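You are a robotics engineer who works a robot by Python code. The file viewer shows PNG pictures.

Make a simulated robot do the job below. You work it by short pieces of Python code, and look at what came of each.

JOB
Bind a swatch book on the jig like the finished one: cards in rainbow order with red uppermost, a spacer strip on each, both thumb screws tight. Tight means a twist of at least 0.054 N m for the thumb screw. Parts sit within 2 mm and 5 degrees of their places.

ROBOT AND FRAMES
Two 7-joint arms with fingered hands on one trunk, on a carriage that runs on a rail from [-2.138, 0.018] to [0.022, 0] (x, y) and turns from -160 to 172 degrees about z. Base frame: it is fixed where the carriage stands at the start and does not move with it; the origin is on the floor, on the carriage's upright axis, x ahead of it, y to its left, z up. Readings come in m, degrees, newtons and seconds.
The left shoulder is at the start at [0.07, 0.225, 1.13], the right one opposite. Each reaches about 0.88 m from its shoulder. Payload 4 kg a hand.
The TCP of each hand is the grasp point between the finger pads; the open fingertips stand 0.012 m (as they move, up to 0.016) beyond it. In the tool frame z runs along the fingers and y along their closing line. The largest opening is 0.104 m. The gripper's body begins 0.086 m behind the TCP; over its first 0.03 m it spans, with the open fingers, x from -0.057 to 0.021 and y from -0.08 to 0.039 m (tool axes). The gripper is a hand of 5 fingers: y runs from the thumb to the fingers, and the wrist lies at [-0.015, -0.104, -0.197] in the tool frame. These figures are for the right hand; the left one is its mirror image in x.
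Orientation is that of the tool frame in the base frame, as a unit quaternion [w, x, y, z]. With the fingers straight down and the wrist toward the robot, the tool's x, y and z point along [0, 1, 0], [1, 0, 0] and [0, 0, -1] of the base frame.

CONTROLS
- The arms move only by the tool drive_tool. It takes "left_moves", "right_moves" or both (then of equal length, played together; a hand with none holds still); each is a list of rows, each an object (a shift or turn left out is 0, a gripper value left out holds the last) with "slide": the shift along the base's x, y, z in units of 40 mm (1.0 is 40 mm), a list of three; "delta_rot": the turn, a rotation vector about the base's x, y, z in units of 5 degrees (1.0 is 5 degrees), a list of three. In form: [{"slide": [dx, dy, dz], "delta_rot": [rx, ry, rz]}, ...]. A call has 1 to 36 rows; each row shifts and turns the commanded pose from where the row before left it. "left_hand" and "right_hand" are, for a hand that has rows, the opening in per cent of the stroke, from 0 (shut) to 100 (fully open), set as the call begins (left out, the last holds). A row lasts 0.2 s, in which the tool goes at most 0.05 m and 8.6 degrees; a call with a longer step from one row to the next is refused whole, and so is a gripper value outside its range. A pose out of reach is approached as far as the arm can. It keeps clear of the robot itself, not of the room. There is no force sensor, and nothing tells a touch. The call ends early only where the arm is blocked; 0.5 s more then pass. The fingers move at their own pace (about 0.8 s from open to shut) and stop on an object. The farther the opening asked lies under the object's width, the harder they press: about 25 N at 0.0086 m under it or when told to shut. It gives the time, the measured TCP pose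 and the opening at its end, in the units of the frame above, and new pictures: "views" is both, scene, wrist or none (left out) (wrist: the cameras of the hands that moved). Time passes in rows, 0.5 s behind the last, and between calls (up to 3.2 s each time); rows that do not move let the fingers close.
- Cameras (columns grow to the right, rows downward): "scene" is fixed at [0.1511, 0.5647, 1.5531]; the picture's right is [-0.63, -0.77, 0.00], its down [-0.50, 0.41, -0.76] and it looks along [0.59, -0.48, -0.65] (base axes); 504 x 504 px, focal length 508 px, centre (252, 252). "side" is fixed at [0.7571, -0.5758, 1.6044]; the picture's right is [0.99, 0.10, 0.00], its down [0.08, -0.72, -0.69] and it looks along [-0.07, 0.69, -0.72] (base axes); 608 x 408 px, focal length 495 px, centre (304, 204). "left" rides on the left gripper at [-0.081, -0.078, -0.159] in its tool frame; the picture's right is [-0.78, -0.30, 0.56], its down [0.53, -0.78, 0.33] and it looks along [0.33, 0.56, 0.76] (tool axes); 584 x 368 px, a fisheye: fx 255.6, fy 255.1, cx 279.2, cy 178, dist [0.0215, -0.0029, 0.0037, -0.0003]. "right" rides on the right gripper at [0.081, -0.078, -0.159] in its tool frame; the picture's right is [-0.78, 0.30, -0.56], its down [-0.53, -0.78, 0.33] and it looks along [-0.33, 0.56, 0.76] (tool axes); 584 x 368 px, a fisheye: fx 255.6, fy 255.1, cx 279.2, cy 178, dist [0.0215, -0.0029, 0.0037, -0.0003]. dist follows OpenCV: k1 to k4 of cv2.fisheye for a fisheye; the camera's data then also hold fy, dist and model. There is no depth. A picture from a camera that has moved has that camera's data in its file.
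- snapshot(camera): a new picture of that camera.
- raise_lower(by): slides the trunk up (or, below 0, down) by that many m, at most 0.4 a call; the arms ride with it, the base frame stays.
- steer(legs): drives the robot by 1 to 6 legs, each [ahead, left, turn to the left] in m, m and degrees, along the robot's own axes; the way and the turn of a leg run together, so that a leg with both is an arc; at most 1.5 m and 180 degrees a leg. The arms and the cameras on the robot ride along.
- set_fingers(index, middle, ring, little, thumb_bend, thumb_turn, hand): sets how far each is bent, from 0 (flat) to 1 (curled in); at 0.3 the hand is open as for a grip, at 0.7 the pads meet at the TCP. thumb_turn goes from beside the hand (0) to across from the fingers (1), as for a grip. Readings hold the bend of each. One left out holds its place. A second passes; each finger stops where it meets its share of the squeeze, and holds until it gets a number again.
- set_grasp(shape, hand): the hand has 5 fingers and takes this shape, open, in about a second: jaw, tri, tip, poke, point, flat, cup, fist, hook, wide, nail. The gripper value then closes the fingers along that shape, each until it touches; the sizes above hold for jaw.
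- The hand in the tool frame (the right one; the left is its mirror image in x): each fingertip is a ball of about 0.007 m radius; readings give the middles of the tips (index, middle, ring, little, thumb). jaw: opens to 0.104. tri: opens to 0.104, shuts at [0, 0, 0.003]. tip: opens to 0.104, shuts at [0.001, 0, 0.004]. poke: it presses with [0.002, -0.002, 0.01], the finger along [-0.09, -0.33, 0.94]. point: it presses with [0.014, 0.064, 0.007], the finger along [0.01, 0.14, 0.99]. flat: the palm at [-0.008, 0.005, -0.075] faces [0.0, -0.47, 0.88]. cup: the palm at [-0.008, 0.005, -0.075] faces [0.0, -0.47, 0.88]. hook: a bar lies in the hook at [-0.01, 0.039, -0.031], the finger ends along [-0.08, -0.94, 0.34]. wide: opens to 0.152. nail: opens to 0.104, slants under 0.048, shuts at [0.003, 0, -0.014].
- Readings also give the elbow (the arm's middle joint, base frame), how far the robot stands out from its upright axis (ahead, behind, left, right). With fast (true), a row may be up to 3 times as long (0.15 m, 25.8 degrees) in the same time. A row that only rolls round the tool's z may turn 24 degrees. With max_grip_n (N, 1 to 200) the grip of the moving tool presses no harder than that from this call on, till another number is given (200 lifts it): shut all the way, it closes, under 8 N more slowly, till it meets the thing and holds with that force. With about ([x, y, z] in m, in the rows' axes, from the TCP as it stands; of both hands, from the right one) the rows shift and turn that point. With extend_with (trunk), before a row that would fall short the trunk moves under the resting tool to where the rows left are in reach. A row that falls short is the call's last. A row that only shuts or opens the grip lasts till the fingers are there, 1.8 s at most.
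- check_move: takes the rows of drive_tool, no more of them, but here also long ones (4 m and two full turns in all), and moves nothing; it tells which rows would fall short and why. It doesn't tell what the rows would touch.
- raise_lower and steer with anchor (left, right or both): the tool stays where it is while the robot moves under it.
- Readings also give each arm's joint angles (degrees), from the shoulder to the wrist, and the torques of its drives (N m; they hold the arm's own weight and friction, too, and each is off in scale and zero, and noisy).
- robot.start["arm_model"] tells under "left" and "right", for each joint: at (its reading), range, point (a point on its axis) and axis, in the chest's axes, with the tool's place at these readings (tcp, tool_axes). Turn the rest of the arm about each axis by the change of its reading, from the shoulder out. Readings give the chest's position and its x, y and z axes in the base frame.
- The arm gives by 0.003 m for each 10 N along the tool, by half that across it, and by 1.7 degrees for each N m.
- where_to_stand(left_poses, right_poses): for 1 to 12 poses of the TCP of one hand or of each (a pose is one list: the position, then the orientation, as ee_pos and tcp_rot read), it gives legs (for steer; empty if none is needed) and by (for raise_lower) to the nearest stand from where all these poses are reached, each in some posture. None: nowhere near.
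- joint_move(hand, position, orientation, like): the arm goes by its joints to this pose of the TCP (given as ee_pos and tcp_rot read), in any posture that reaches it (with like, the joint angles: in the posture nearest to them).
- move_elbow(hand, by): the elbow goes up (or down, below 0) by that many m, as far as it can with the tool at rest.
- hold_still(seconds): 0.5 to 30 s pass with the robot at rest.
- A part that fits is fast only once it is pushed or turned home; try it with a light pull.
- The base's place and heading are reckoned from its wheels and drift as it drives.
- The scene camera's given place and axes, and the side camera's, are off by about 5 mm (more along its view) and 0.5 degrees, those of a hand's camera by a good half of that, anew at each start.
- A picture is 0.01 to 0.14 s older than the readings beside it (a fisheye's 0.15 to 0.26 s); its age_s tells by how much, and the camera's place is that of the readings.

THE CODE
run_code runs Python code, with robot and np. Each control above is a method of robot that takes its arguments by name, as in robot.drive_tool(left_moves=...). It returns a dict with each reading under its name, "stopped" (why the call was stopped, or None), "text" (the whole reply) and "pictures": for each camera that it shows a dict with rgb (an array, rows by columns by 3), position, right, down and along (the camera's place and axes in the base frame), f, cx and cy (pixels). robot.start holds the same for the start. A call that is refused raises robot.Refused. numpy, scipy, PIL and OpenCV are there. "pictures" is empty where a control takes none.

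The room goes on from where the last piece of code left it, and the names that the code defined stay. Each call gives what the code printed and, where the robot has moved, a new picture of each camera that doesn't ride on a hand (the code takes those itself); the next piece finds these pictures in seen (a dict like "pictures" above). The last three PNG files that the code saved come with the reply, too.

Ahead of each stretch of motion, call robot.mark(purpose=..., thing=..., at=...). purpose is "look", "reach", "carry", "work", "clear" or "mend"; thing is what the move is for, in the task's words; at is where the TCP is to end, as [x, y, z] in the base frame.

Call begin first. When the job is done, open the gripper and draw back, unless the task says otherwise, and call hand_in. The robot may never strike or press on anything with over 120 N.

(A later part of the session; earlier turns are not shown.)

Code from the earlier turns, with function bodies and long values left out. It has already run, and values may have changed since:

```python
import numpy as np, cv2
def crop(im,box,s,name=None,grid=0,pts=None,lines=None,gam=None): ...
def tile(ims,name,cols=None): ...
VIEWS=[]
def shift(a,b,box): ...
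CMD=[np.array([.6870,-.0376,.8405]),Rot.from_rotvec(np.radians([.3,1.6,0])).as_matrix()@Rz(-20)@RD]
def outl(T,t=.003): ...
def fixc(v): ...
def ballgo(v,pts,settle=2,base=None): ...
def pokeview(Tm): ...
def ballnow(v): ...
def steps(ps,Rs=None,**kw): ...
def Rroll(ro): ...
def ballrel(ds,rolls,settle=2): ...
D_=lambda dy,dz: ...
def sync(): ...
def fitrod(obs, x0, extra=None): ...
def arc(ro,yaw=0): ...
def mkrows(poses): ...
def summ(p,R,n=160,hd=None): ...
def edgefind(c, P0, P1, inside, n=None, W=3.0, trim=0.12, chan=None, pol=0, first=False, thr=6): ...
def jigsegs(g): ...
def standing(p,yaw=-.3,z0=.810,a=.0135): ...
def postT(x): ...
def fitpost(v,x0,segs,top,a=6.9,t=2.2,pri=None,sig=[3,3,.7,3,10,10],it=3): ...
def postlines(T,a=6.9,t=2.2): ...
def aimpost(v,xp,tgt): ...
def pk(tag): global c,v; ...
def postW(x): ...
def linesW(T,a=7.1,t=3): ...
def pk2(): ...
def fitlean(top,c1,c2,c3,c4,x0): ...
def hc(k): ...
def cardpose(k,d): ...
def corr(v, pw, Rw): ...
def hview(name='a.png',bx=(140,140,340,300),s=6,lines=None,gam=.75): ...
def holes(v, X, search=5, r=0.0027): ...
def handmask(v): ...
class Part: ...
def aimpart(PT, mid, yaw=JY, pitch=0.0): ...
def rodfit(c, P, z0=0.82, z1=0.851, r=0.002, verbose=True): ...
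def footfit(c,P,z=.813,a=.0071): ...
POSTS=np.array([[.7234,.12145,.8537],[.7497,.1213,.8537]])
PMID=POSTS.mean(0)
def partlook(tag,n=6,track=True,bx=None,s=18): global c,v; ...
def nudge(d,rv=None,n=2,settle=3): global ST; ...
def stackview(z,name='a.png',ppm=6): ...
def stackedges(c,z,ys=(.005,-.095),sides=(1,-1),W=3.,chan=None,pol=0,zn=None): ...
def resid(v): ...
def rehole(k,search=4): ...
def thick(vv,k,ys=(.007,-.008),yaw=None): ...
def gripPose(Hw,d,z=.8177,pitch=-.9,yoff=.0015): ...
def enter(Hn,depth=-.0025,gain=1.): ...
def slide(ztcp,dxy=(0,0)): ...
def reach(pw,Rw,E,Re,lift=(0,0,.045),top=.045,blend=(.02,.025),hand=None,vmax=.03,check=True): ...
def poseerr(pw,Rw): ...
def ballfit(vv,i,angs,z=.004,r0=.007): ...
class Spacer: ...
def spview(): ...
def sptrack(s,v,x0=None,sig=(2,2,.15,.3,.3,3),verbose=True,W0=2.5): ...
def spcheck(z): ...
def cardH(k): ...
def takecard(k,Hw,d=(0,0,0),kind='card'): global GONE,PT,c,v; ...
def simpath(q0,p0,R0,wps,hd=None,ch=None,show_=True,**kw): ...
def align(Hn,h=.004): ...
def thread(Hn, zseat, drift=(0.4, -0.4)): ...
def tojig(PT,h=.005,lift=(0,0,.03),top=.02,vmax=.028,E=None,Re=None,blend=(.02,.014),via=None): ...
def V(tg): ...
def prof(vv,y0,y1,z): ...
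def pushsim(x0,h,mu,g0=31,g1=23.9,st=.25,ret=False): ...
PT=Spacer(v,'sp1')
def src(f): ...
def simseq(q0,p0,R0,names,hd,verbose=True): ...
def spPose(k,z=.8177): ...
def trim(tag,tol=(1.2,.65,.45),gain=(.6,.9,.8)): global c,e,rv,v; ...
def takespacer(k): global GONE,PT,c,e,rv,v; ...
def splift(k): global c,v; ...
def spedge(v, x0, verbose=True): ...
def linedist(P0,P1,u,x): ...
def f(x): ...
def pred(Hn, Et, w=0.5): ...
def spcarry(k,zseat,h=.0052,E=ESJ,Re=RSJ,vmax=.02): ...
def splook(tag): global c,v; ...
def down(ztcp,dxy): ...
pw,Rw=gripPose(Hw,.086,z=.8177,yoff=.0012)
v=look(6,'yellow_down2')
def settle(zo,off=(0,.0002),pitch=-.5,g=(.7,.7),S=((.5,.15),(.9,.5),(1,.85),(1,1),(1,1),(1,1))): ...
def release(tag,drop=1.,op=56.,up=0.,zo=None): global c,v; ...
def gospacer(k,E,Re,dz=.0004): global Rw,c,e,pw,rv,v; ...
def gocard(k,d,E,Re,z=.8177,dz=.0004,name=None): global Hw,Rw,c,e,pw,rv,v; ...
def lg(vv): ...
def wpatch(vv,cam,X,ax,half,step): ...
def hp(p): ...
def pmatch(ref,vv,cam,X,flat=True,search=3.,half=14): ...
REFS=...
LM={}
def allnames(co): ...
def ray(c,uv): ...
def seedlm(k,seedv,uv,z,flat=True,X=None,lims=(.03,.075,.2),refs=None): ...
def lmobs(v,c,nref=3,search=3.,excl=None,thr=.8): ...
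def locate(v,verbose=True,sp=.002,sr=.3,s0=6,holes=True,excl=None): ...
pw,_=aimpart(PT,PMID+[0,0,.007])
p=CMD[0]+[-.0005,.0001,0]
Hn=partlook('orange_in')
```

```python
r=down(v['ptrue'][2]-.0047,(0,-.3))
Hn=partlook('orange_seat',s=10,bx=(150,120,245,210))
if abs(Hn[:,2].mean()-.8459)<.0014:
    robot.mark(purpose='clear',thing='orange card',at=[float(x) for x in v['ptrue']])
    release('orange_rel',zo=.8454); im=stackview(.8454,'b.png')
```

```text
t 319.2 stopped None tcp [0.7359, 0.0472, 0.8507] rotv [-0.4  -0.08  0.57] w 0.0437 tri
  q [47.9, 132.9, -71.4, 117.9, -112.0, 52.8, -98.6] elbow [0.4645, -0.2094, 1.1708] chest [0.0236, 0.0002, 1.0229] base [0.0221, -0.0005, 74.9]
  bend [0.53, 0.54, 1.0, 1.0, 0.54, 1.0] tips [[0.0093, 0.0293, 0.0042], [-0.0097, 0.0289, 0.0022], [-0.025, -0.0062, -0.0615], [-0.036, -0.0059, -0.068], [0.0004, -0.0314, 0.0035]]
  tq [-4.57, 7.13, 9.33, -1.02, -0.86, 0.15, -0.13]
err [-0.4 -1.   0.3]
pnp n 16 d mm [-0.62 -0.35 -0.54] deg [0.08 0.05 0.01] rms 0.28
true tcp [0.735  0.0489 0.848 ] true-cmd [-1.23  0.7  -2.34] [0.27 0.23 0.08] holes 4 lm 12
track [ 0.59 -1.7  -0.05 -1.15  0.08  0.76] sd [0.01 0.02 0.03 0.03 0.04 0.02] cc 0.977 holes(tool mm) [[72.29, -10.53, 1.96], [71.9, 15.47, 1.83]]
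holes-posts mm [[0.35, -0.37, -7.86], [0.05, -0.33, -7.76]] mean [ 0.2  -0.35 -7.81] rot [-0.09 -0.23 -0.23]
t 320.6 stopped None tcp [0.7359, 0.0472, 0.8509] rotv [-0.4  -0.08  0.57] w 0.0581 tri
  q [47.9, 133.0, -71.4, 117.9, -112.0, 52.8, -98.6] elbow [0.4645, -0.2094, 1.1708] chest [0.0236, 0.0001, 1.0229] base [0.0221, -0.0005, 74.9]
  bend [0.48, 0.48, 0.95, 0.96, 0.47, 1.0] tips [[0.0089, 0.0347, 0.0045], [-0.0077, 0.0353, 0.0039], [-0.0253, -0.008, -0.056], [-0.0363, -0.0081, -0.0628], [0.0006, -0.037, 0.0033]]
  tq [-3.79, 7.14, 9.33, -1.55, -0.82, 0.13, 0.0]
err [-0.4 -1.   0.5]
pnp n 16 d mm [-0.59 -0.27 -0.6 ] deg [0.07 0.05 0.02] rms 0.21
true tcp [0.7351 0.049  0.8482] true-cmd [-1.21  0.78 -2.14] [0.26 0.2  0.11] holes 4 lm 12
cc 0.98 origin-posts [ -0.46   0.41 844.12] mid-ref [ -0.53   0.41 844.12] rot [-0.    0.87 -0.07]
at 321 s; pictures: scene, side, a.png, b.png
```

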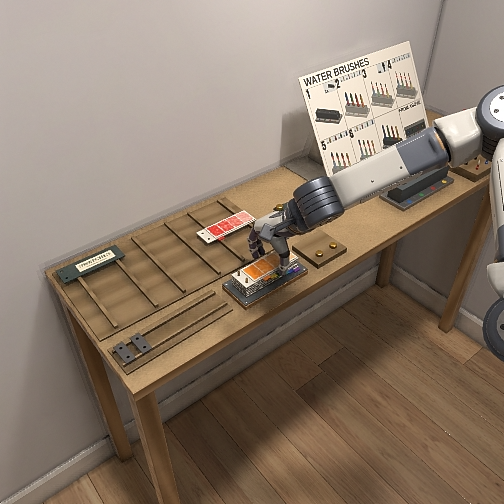

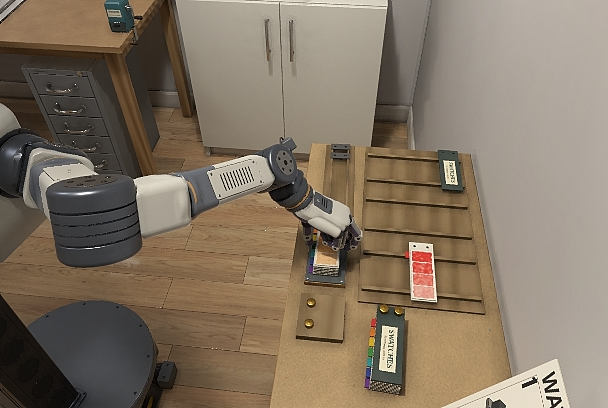

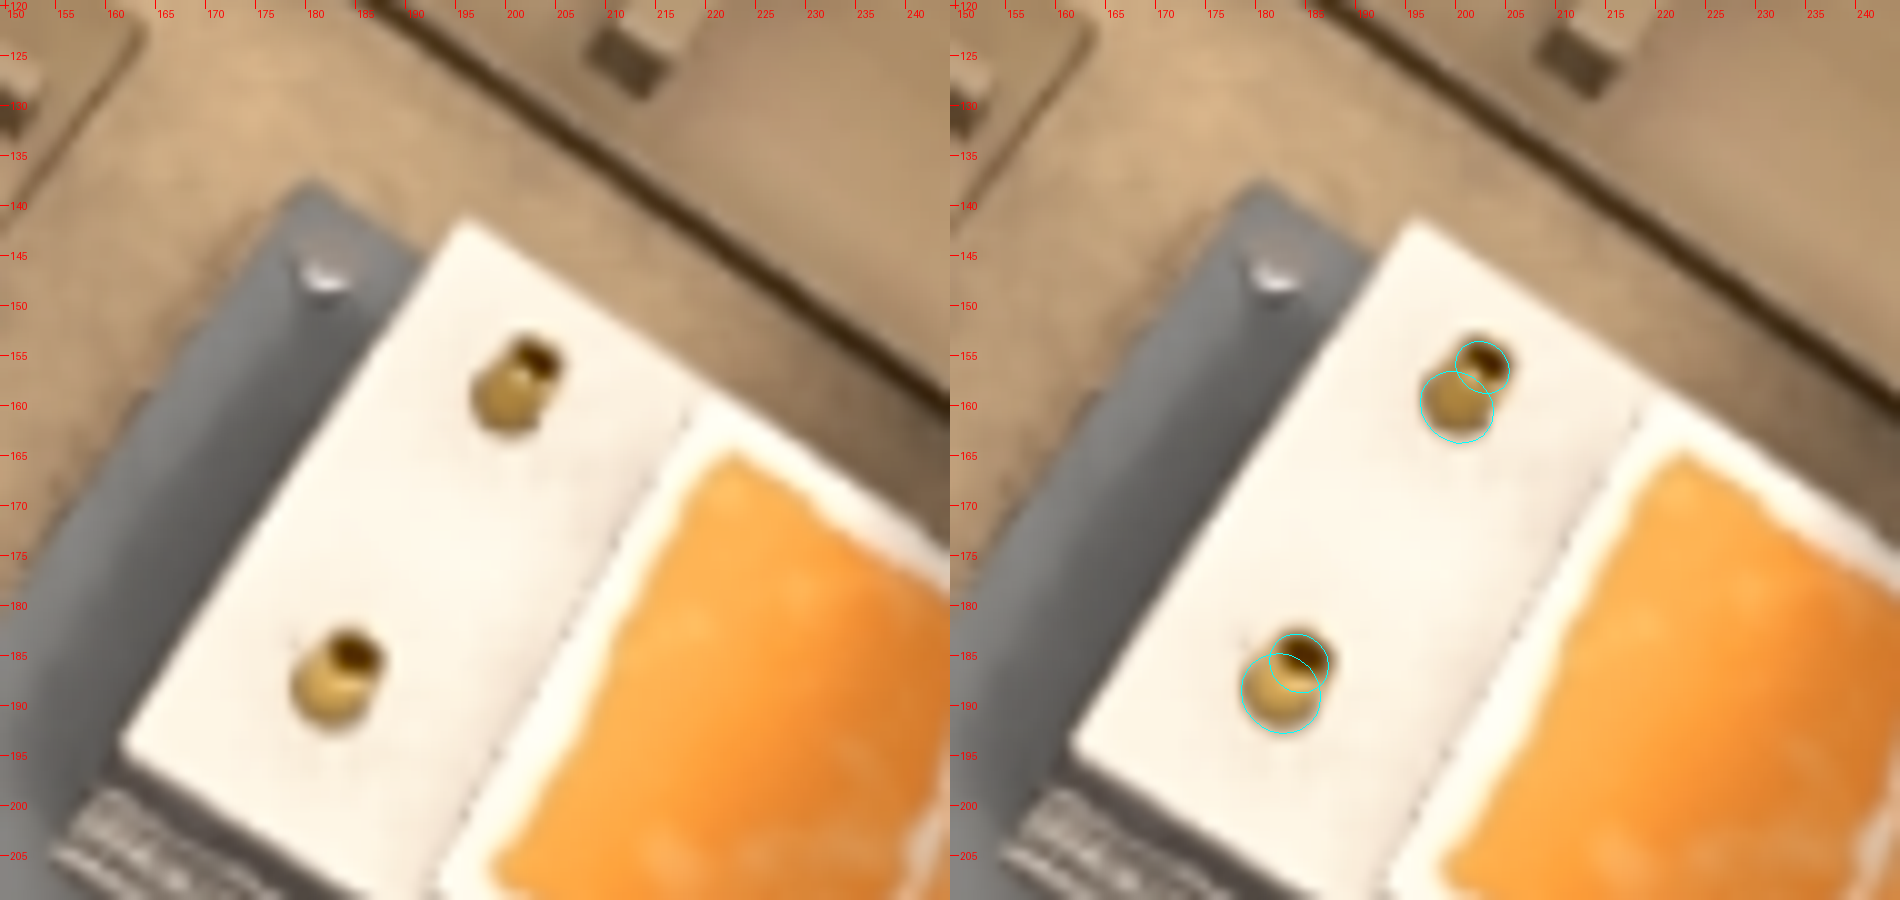

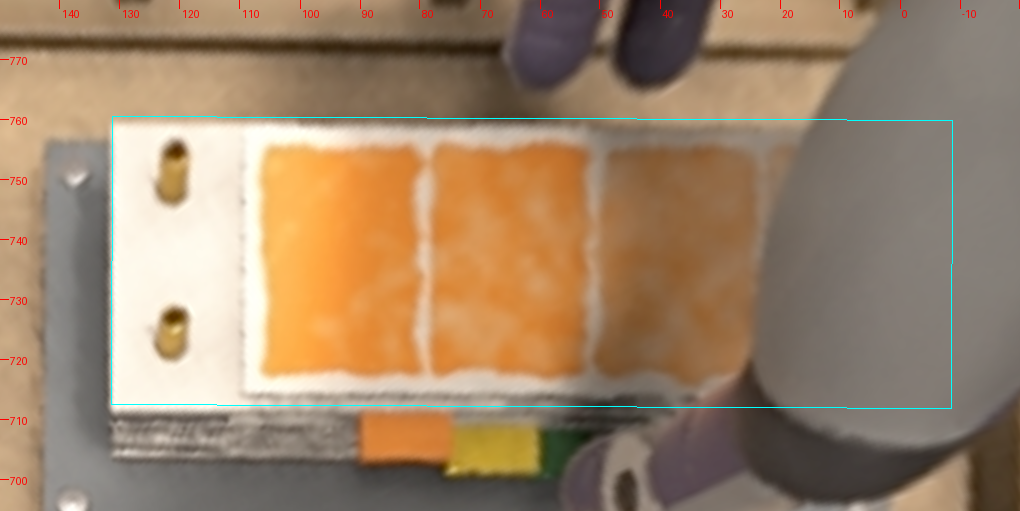

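```python
REFS+=[V(t_) for t_ in ('sp4_down','sp4_down2','orange_j2','orange_rel')]
gospacer('sp5',(-1.,2.1,-1.8),(.12,.22,.1),dz=.0003); print(v['lm']); resid(v)
```

```text
margins [98. 13. 77. 26. 19. 12. 64.] end [  43.   68.  -29.   89. -145.   98. -105.] maxstep 10.0
t 323.9 stopped None tcp [0.744, 0.3548, 0.8192] rotv [ 0.   -0.81  1.54] w 0.0587 tri
  q [43.6, 68.0, -29.5, 88.2, -144.7, 97.6, -105.2] elbow [0.5844, 0.0309, 0.9352] chest [0.0213, 0.0006, 1.0236] base [0.0221, -0.0005, 74.9]
  bend [0.48, 0.48, 0.95, 0.96, 0.47, 1.0] tips [[0.0089, 0.0347, 0.0045], [-0.0077, 0.0353, 0.0039], [-0.0254, -0.0071, -0.0563], [-0.0363, -0.0081, -0.0628], [0.0006, -0.037, 0.0033]]
  tq [10.56, 7.58, 9.78, 4.25, -0.89, -0.06, -0.04]
  rows 16 err mm [-0.8  2.3 -0.6] deg [0.11 0.31 0.24]
pnp n 5 d mm [ 0.44  1.85 -1.87] deg [-0.15  0.03 -0.12] rms 0.1
true tcp [0.7428 0.3557 0.8169] true-cmd [-1.99  3.12 -2.87] [0.02 0.42 0.12] holes 3 lm 2
pose err mm [-0.99  1.02 -0.77] deg [-0.1   0.2   0.02]
tips [[0.7794, 0.3642, 0.8129], [0.7804, 0.3476, 0.8135], [0.7079, 0.3541, 0.8132]]
spacer holes in tool [[ -2.39 -10.88   1.86]
 [ -2.29  15.15   2.14]]
{'t1': [-0.15, -0.24], 'fl1': [0.01, -0.09]}
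{'front_a': [-0.01, 0.03], 'sp6_a': [-0.0, 0.03], 'sp6_b': [0.05, 0.01]}
at 324 s; pictures: scene, side, a.png
```

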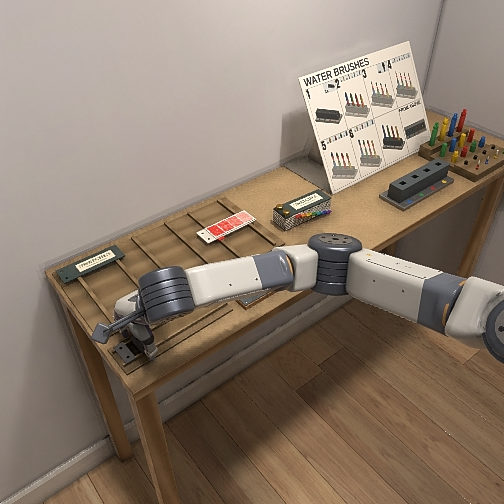

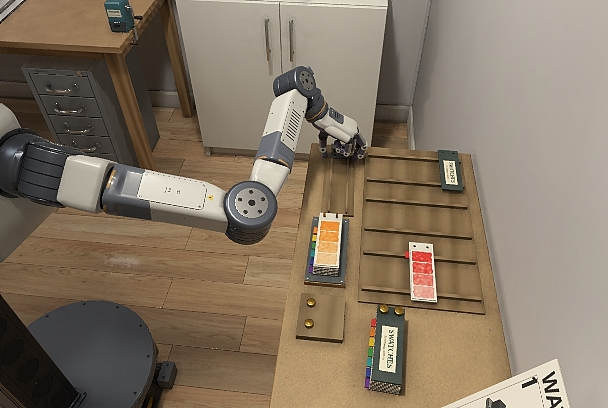

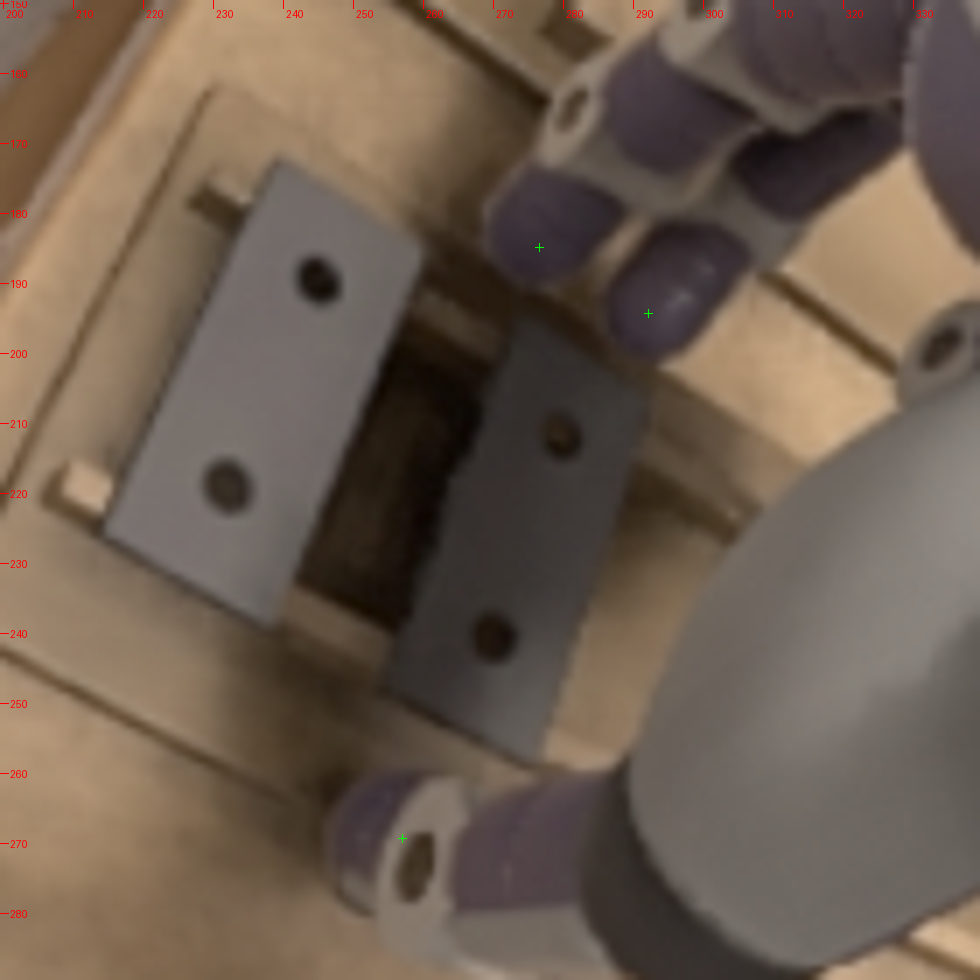

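```python
tile([crop(np.clip(V(t)['f32'],0,255).astype(np.uint8),(0,0,460,368),4,grid=20,gam=.8) for t in ('sp4_down2',)],'a.png')
tile([crop(np.clip(v['f32']*np.where(handmask(v)>0,1,.6)[...,None],0,255).astype(np.uint8),(0,0,584,368),3,grid=20,gam=.8)],'b.png')
```

```text
at 324 s; pictures: a.png, b.png
```

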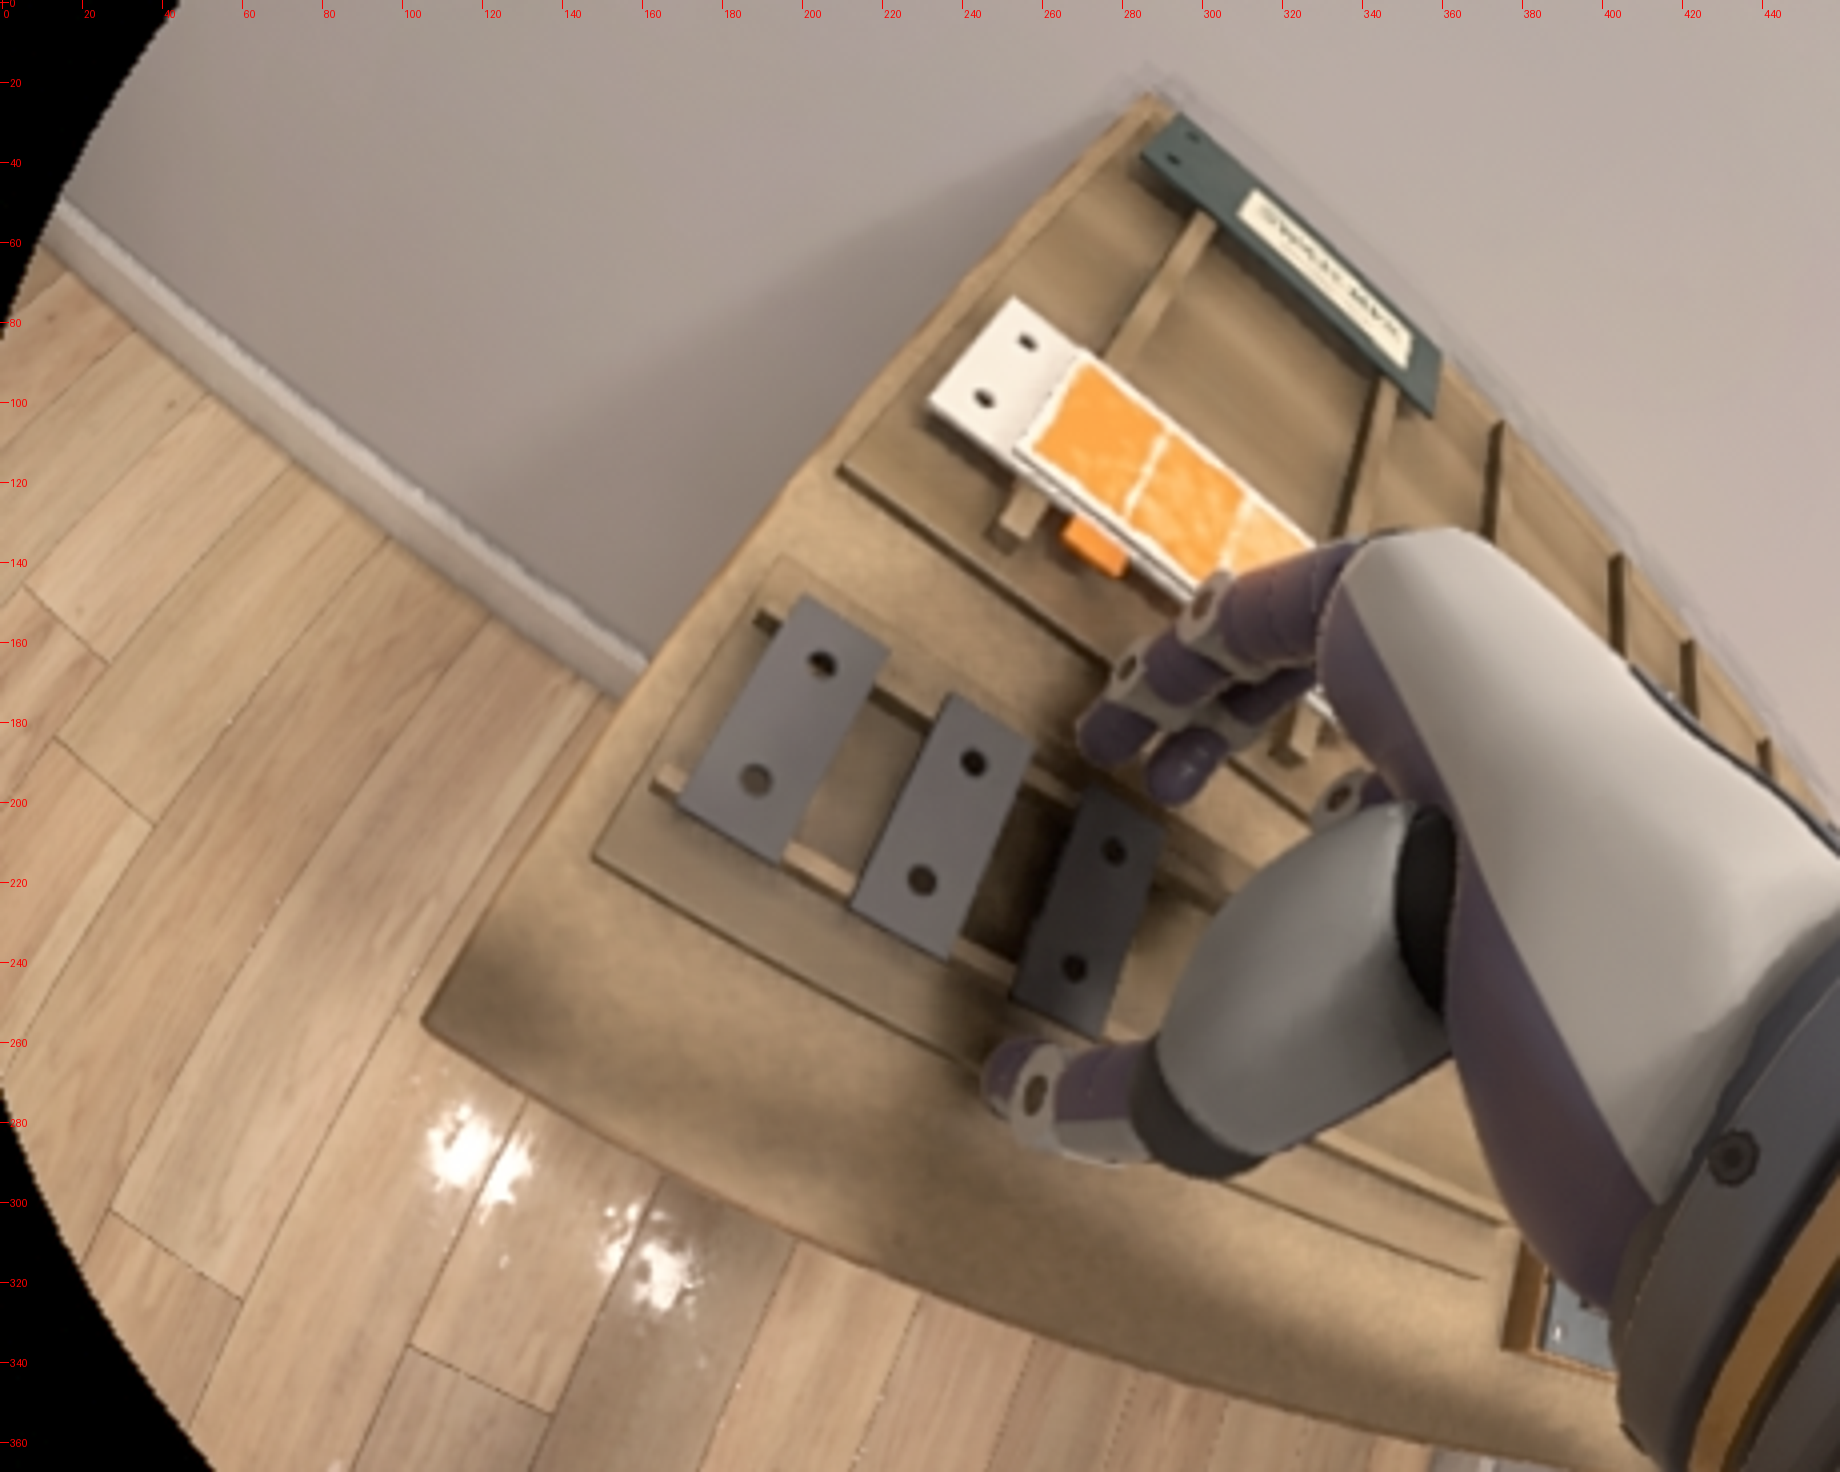

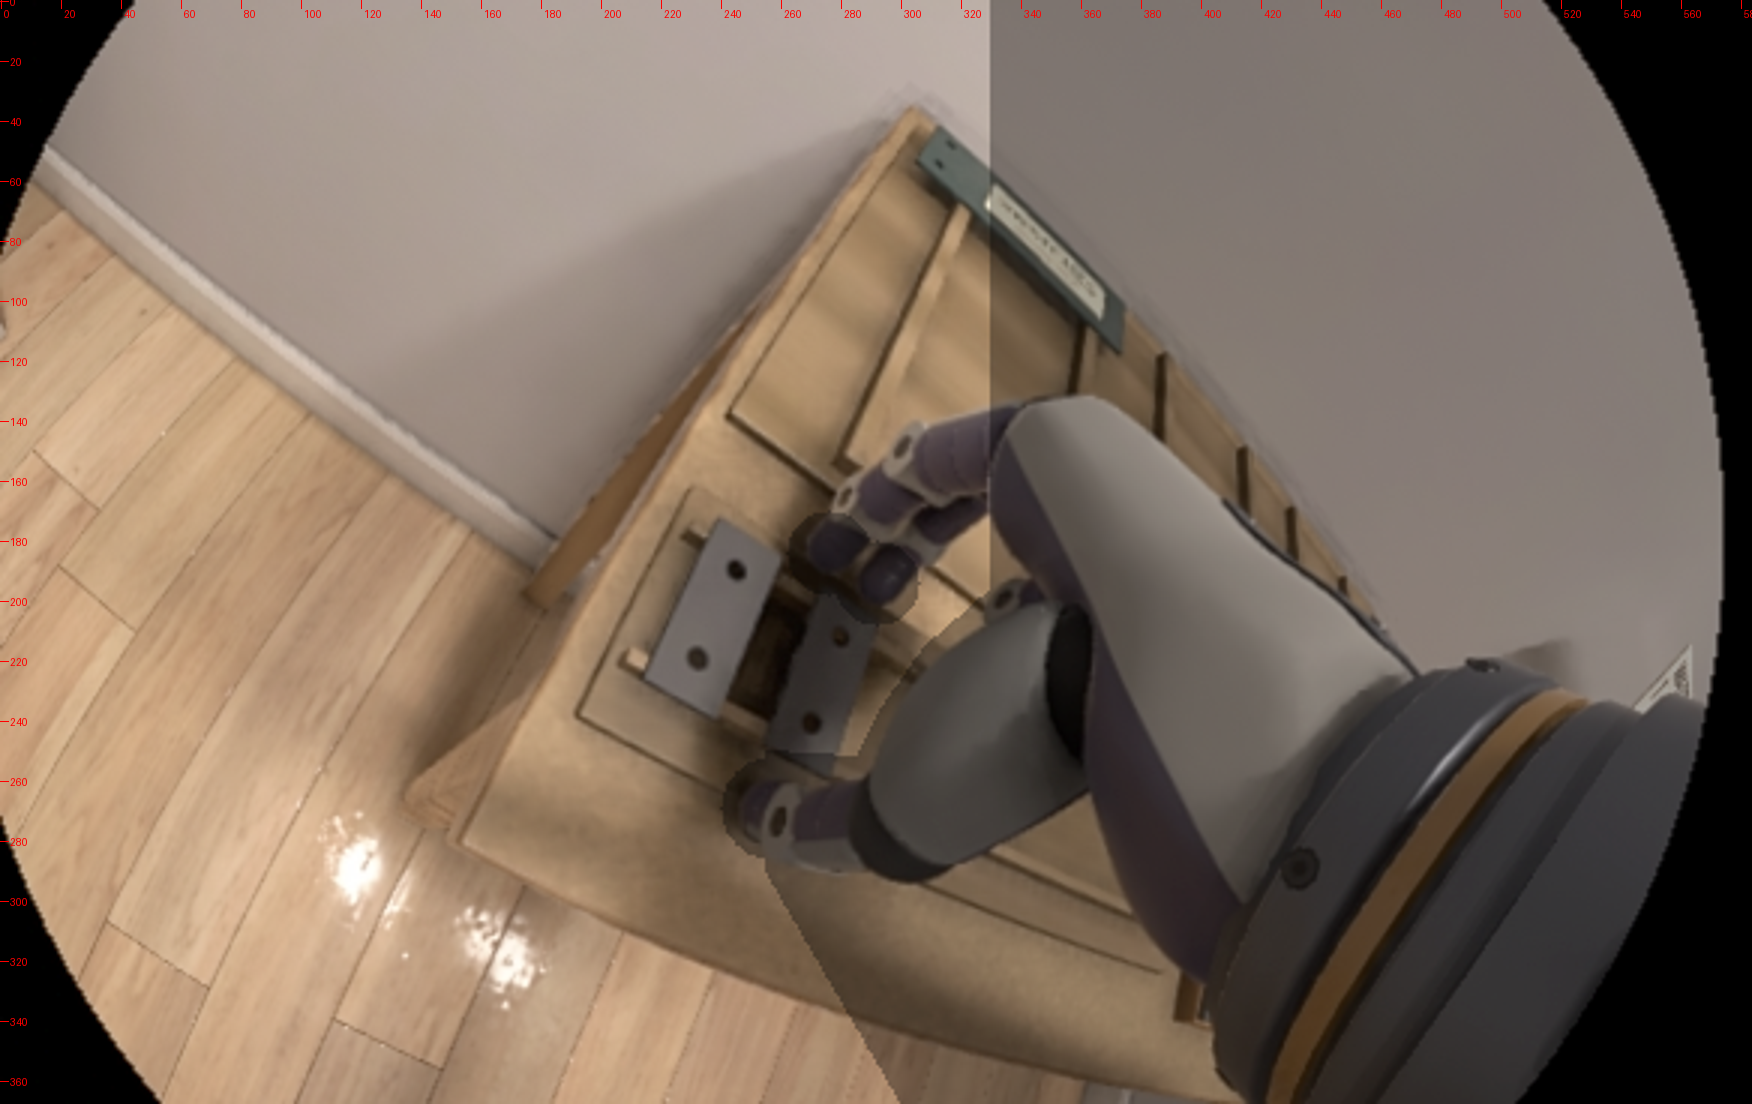

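```python
HM2=np.ones((368,584),np.uint8)
cv2.fillPoly(HM2,[np.array([(264,190),(268,176),(278,160),(294,143),(310,138),(335,131),(368,129),(412,163),(474,218),(500,215),(584,225),(584,368),(402,368),(400,330),(378,312),(360,268),(312,296),(290,295),(262,293),(245,282),(244,262),(258,249),(286,250),(300,222),(284,208),(268,200)],np.int32)],0)
for x_ in VIEWS:
    if 'lg' in x_: x_['hm']=HM2
def lg(vv):
    if 'lg' not in vv: vv['lg']=np.log(vv['f32'].mean(2)+10).astype(np.float32); vv['hm']=HM2
    return vv['lg']
sv=V('sp4_down2')
for k_,(uv_,z_) in {'s5':((150,213),.803),'s6':((194,142),.803),'e1':((189,155),.81),'e2':((164,195),.81),'tc':((109,255),.799),'lab1':((311,52),.817),'lab2':((350,88),.817),'f3':((374,108),.81),'f4b':((404,140),.81),'fl3':((27,165),0),'fl4':((38,206),0),'fl5':((14,184),0),'fl6':((102,336),0),'fl7':((137,353),0),'g4':((378,335),.803)}.items(): seedlm(k_,sv,uv_,z_,lims=(.04,.075,.11))
sv=V('green_j2')
for k_,(uv_,z_) in {'f6':((349,108),.81),'g3':((309,306),.812),'b1':((323,313),.805),'b2':((371,328),.808),'ts1':((348,303),.819),'ts2':((369,310),.819)}.items(): seedlm(k_,sv,uv_,z_)
for k_,uv_ in (('w1',(516,161)),('w2',(523,186)),('w3',(500,186)),('w4',(527,158))):
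    d_=ray(sv['pnp'],uv_); X_=sv['pnp']['t']+d_*(-.31-sv['pnp']['t'][1])/d_[1]; seedlm(k_,sv,uv_,None,False,X_)
c=locate(v); e,rv=poseerr(pw,Rw); print(v['lm']); resid(v)
```

```text
s5 [0.7091 0.4028 0.8027] 11 rms 0.20
s6 lost
e1 lost
e2 lost
tc lost
lab1 [1.0032 0.3566 0.8159] 8 rms 0.07
lab2 [1.0003 0.2785 0.8173] 13 rms 0.15
f3 lost
f4b lost
fl3 [0.7773 0.8831 0.0787] 4 rms 0.32
fl4 [0.6955 0.7598 0.0663] 5 rms 0.29
fl5 lost
fl6 [0.4421 0.3634 0.0201] 16 rms 0.33
fl7 [0.4428 0.2329 0.0245] 10 rms 0.31
g4 lost
f6 [ 1.034  -0.0281  0.8083] 15 rms 0.19
g3 lost
b1 [ 0.6973 -0.0532  0.8035] 29 rms 0.12
b2 [ 0.6954 -0.1352  0.8136] 10 rms 0.12
ts1 [ 0.7148 -0.0738  0.819 ] 11 rms 0.10
ts2 lost
w1 [ 0.9955 -0.2895  1.0275] 48 rms 0.22
w2 [ 0.9978 -0.3835  1.0257] 43 rms 0.21
w3 [ 0.9656 -0.3038  0.9801] 43 rms 0.24
w4 [ 1.0097 -0.3133  1.0524] 40 rms 0.15
pnp n 11 d mm [ 0.48  2.18 -2.04] deg [-0.28  0.03 -0.13] rms 0.19
true tcp [0.7429 0.3556 0.8169] true-cmd [-1.96  3.08 -2.85] [-0.12  0.43  0.11] holes 3 lm 8
pose err mm [-0.96  0.98 -0.75] deg [-0.24  0.21  0.01]
{'t1': [-0.11, -0.16], 'fl1': [0.51, 0.16], 's5': [-0.24, -0.17], 'lab1': [0.0, 0.04], 'lab2': [-0.01, -0.14], 'fl3': [-0.25, -0.28], 'fl4': [-0.24, -0.23], 'fl6': [0.23, 0.03]}
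{'front_a': [-0.0, 0.08], 'sp6_a': [0.03, 0.05], 'sp6_b': [0.08, 0.04]}
at 324 s; pictures: none, as the robot has not moved
```

```python
for k_ in ('fl3','fl4','fl6','fl7'): LM.pop(k_)
REFS.append(V('sp5_down'))
takespacer('sp5')
```

```text
t 324.8 None q [43.4, 68.3, -29.3, 88.5, -144.4, 97.5, -105.2] tq [11.16, 7.94, 9.54, 4.3, -0.89, 0.06, -0.08] w 0.0587 err [-2.2  0.4 -1. ]
pose err mm [-0.46 -0.79  0.77] deg [-0.06  0.14  0.07]
t 325.8 None q [43.6, 68.0, -29.5, 88.2, -144.6, 97.5, -105.2] tq [11.54, 7.28, 9.25, 4.9, -1.01, 0.07, -0.02] w 0.0587 err [-2.   0.7 -0.6]
pose err mm [-0.05  0.14 -0.19] deg [-0.08  0.22  0.1 ]
t 327.2 stopped None tcp [0.7434, 0.3532, 0.8195] rotv [ 0.   -0.81  1.54] w 0.0442 tri
  q [43.6, 68.0, -29.5, 88.2, -144.6, 97.5, -105.2] elbow [0.5829, 0.0297, 0.9374] chest [0.0213, 0.0006, 1.0236] base [0.0221, -0.0005, 74.9]
  bend [0.53, 0.53, 0.99, 1.0, 0.53, 1.0] tips [[0.0095, 0.0306, 0.0044], [-0.0089, 0.0288, 0.0038], [-0.0259, -0.007, -0.0616], [-0.0361, -0.0071, -0.0666], [-0.0006, -0.0311, 0.0031]]
  tq [11.37, 7.79, 9.62, 4.31, -0.86, 0.06, 0.0]
err [-2.   0.8 -0.3]
pnp n 9 d mm [-0.73  0.74 -3.14] deg [-0.18 -0.01 -0.09] rms 0.11
true tcp [0.7431 0.3554 0.8175] true-cmd [-2.28  3.02 -2.31] [0.03 0.4  0.17] holes 4 lm 5
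pose err mm [-0.7   0.74 -0.22] deg [-0.09  0.17  0.07]
track [-0.27 -0.48  0.   -0.01  0.01  0.34  0.  ] n 11 48 rms 0.33 holes(tool mm) [[-2.3, -11.64, 2.39], [-2.38, 14.35, 2.71]]
at 327 s; pictures: scene, side, a.png
```

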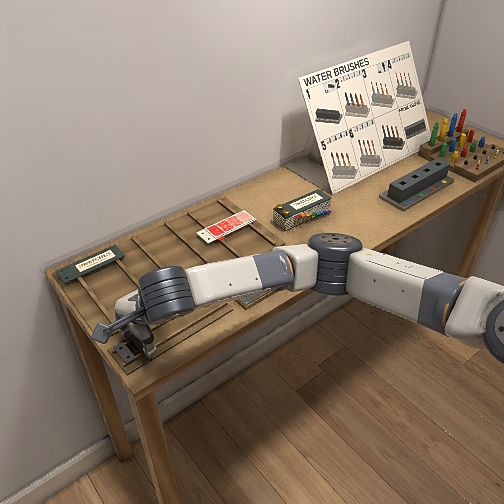

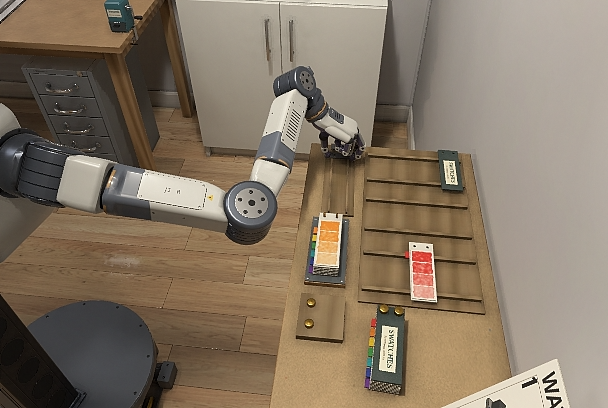

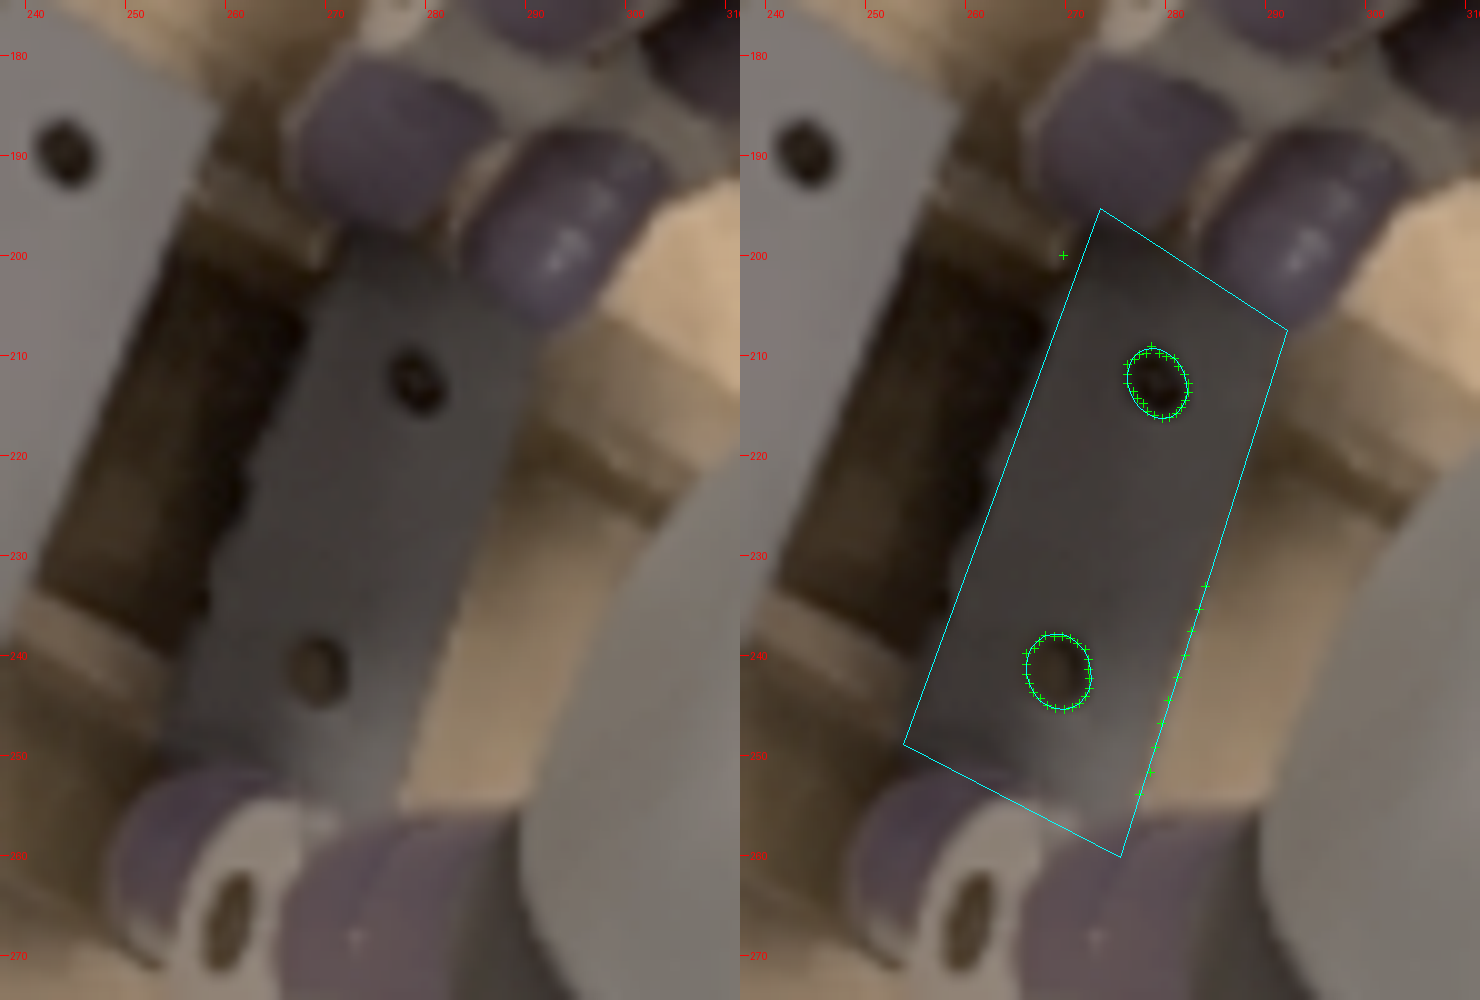

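```python
ZSEAT=.8464
splift('sp5')
```

```text
t 328.3 stopped None tcp [0.7451, 0.3536, 0.8332] rotv [ 0.08 -0.89  1.54] w 0.0448 tri
  q [45.4, 68.2, -29.4, 88.2, -144.4, 98.9, -106.4] elbow [0.5856, 0.0293, 0.942] chest [0.0213, 0.0006, 1.0236] base [0.0221, -0.0005, 74.9]
  bend [0.53, 0.53, 0.99, 1.0, 0.51, 1.0] tips [[0.0095, 0.0306, 0.0044], [-0.0089, 0.0288, 0.0038], [-0.0259, -0.007, -0.0616], [-0.0369, -0.0068, -0.0672], [-0.0006, -0.0311, 0.0031]]
  tq [10.94, 6.92, 8.74, 4.32, -0.89, 0.03, -0.01]
err [-0.3  1.2 -0.6]
pnp n 11 d mm [-1.15  1.67 -6.42] deg [-0.03 -0.02 -0.02] rms 0.17
true tcp [0.7442 0.3546 0.8281] true-cmd [-1.22  2.22 -5.73] [0.15 0.38 0.2 ] holes 4 lm 7
track [-0.41 -0.56 -0.   -0.03  0.01  0.46  0.3 ] n 19 42 rms 0.44 holes(tool mm) [[-2.41, -11.73, 2.39], [-2.55, 14.27, 2.7]]
at 328 s; pictures: scene, side, a.png
```

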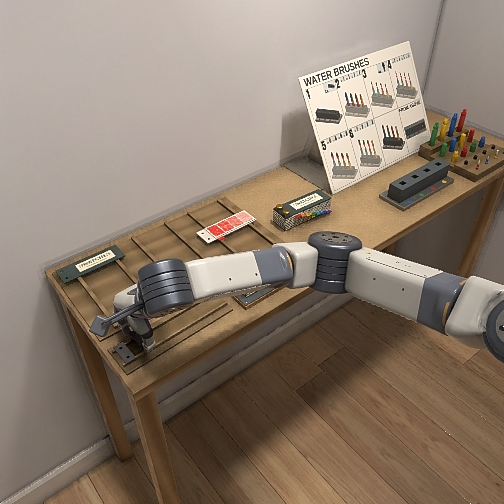

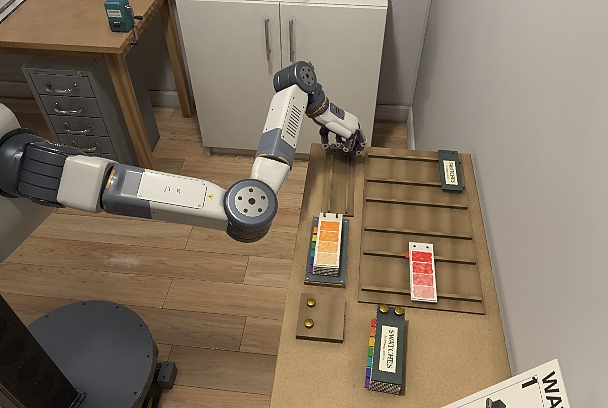

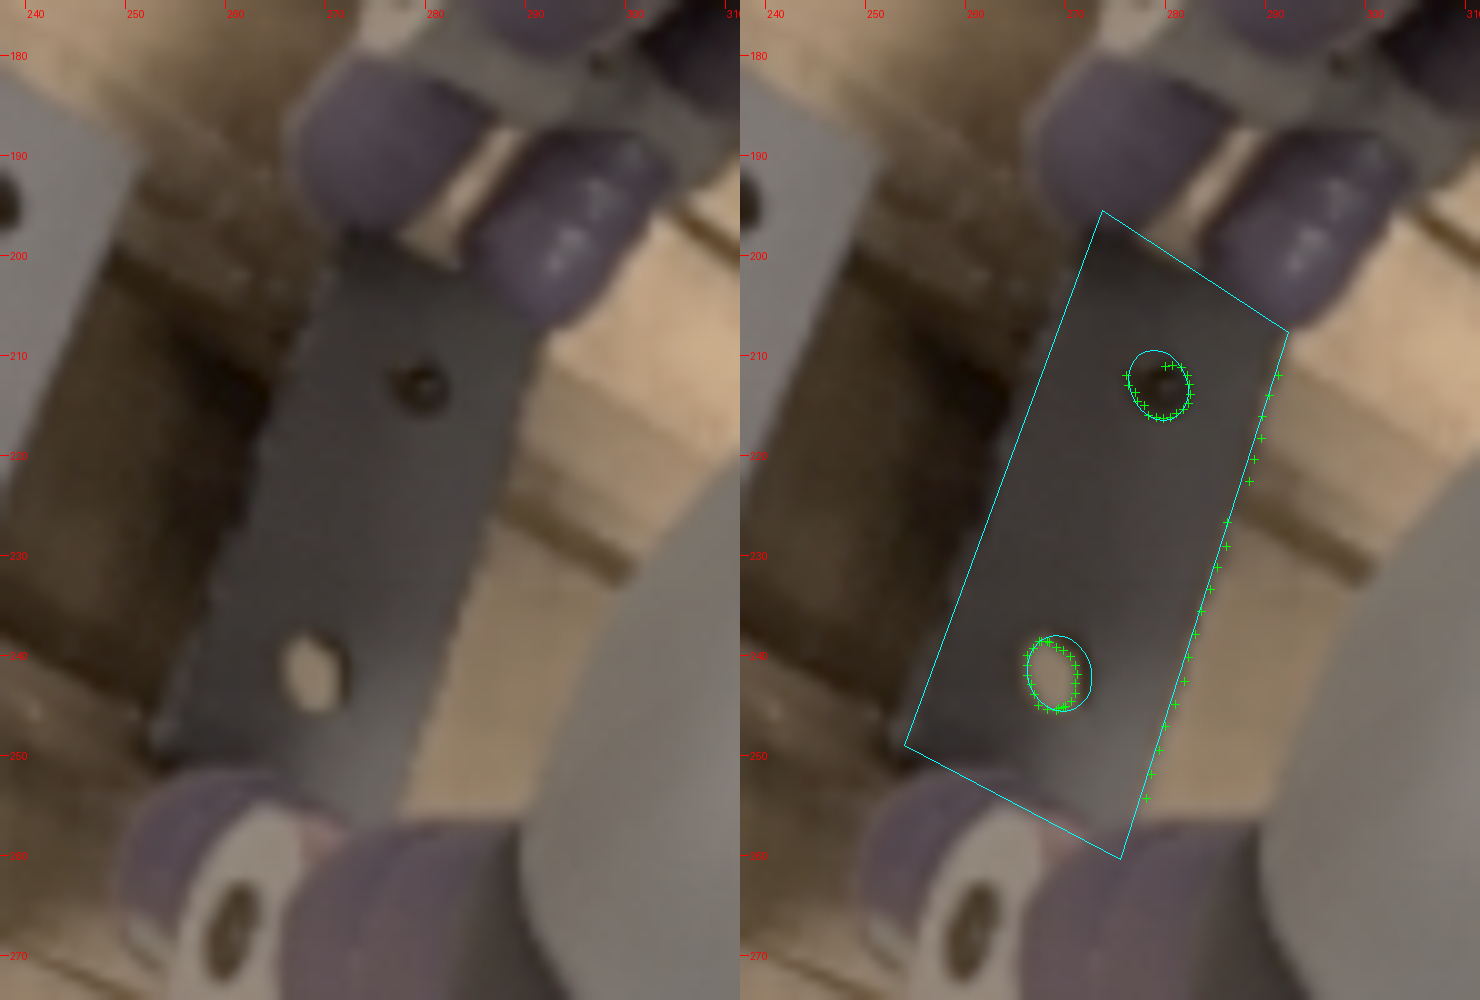

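```python
ESJ=np.array([-1.2,1.5,-1.5])/1e3; RSJ=np.array([0,.3,0.05])
r=tojig(PT,h=.0048,lift=(0,0,.025),top=.014,vmax=.02,E=ESJ,Re=RSJ,blend=(.015,.01))
```

```text
margins [96. 22. 89. 28. 20. 14. 64.] end [  40.  124.  -58.  116. -112.   62.  -92.] elbow [ 0.51 -0.17  1.17] min elbow z 0.94
t 332.0 stopped None tcp [0.7349, 0.1231, 0.8603] rotv [-0.41 -0.73  0.  ] w 0.0447 tri
  q [38.9, 124.2, -57.0, 115.4, -111.8, 61.7, -91.7] elbow [0.5095, -0.1682, 1.1682] chest [0.0213, 0.0006, 1.0236] base [0.0221, -0.0005, 74.9]
  bend [0.53, 0.53, 0.99, 1.0, 0.51, 1.0] tips [[0.0095, 0.0306, 0.0044], [-0.0089, 0.0288, 0.0038], [-0.0259, -0.007, -0.0616], [-0.0369, -0.0068, -0.0672], [-0.0006, -0.0311, 0.0031]]
  tq [-0.85, 8.54, 9.27, -0.49, -0.8, 0.14, 0.03]
  rows 18 err mm [-1.6  0.7 -2.2] deg [-0.3   0.26  0.03]
at 332 s; pictures: scene, side
```

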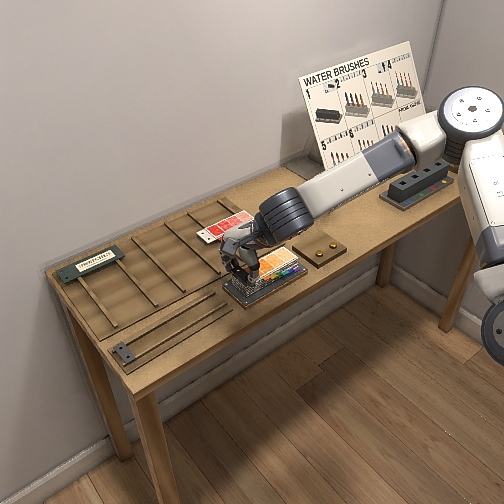

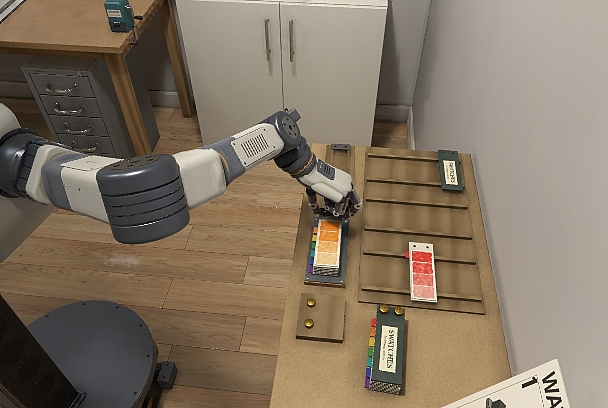

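```python
Hn=splook('sp5_j1'); print(v['lm'])
```

```text
pnp n 26 d mm [-0.63  2.44 -1.99] deg [ 0.09  0.04 -0.1 ] rms 0.21
true tcp [0.7357 0.1247 0.8599] true-cmd [-0.79  2.35 -2.65] [-0.19  0.29  0.07] holes 7 lm 19
  edge 9 [-0.15  4.94] mad 0.16
  edge 24 [-0.54  0.28] mad 0.10
holes-posts mm [[0.51, 1.11, 3.66], [0.2, 0.49, 3.66]] mean [0.36 0.8  3.66] rot [-0.17 -0.01 -1.71]
{'r1': [0.02, -0.07], 'r2': [0.01, -0.06], 'r3': [-0.01, -0.01], 't1': [0.01, -0.0], 's1': [0.02, -0.11], 's2': [-0.26, -0.15], 's3': [-0.03, -0.2], 's4': [-0.01, -0.06], 'g1': [0.05, 0.05], 'g2': [0.15, -0.06], 'fl1': [0.01, 0.04], 'fl2': [0.02, -0.04], 'f5': [-0.02, -0.0], 'lab2': [-0.05, -0.05], 'b1': [0.02, -0.06], 'w1': [-0.01, 0.02], 'w2': [-0.02, -0.02], 'w3': [-0.01, 0.03], 'w4': [-0.02, 0.02]}
at 332 s; pictures: a.png
```

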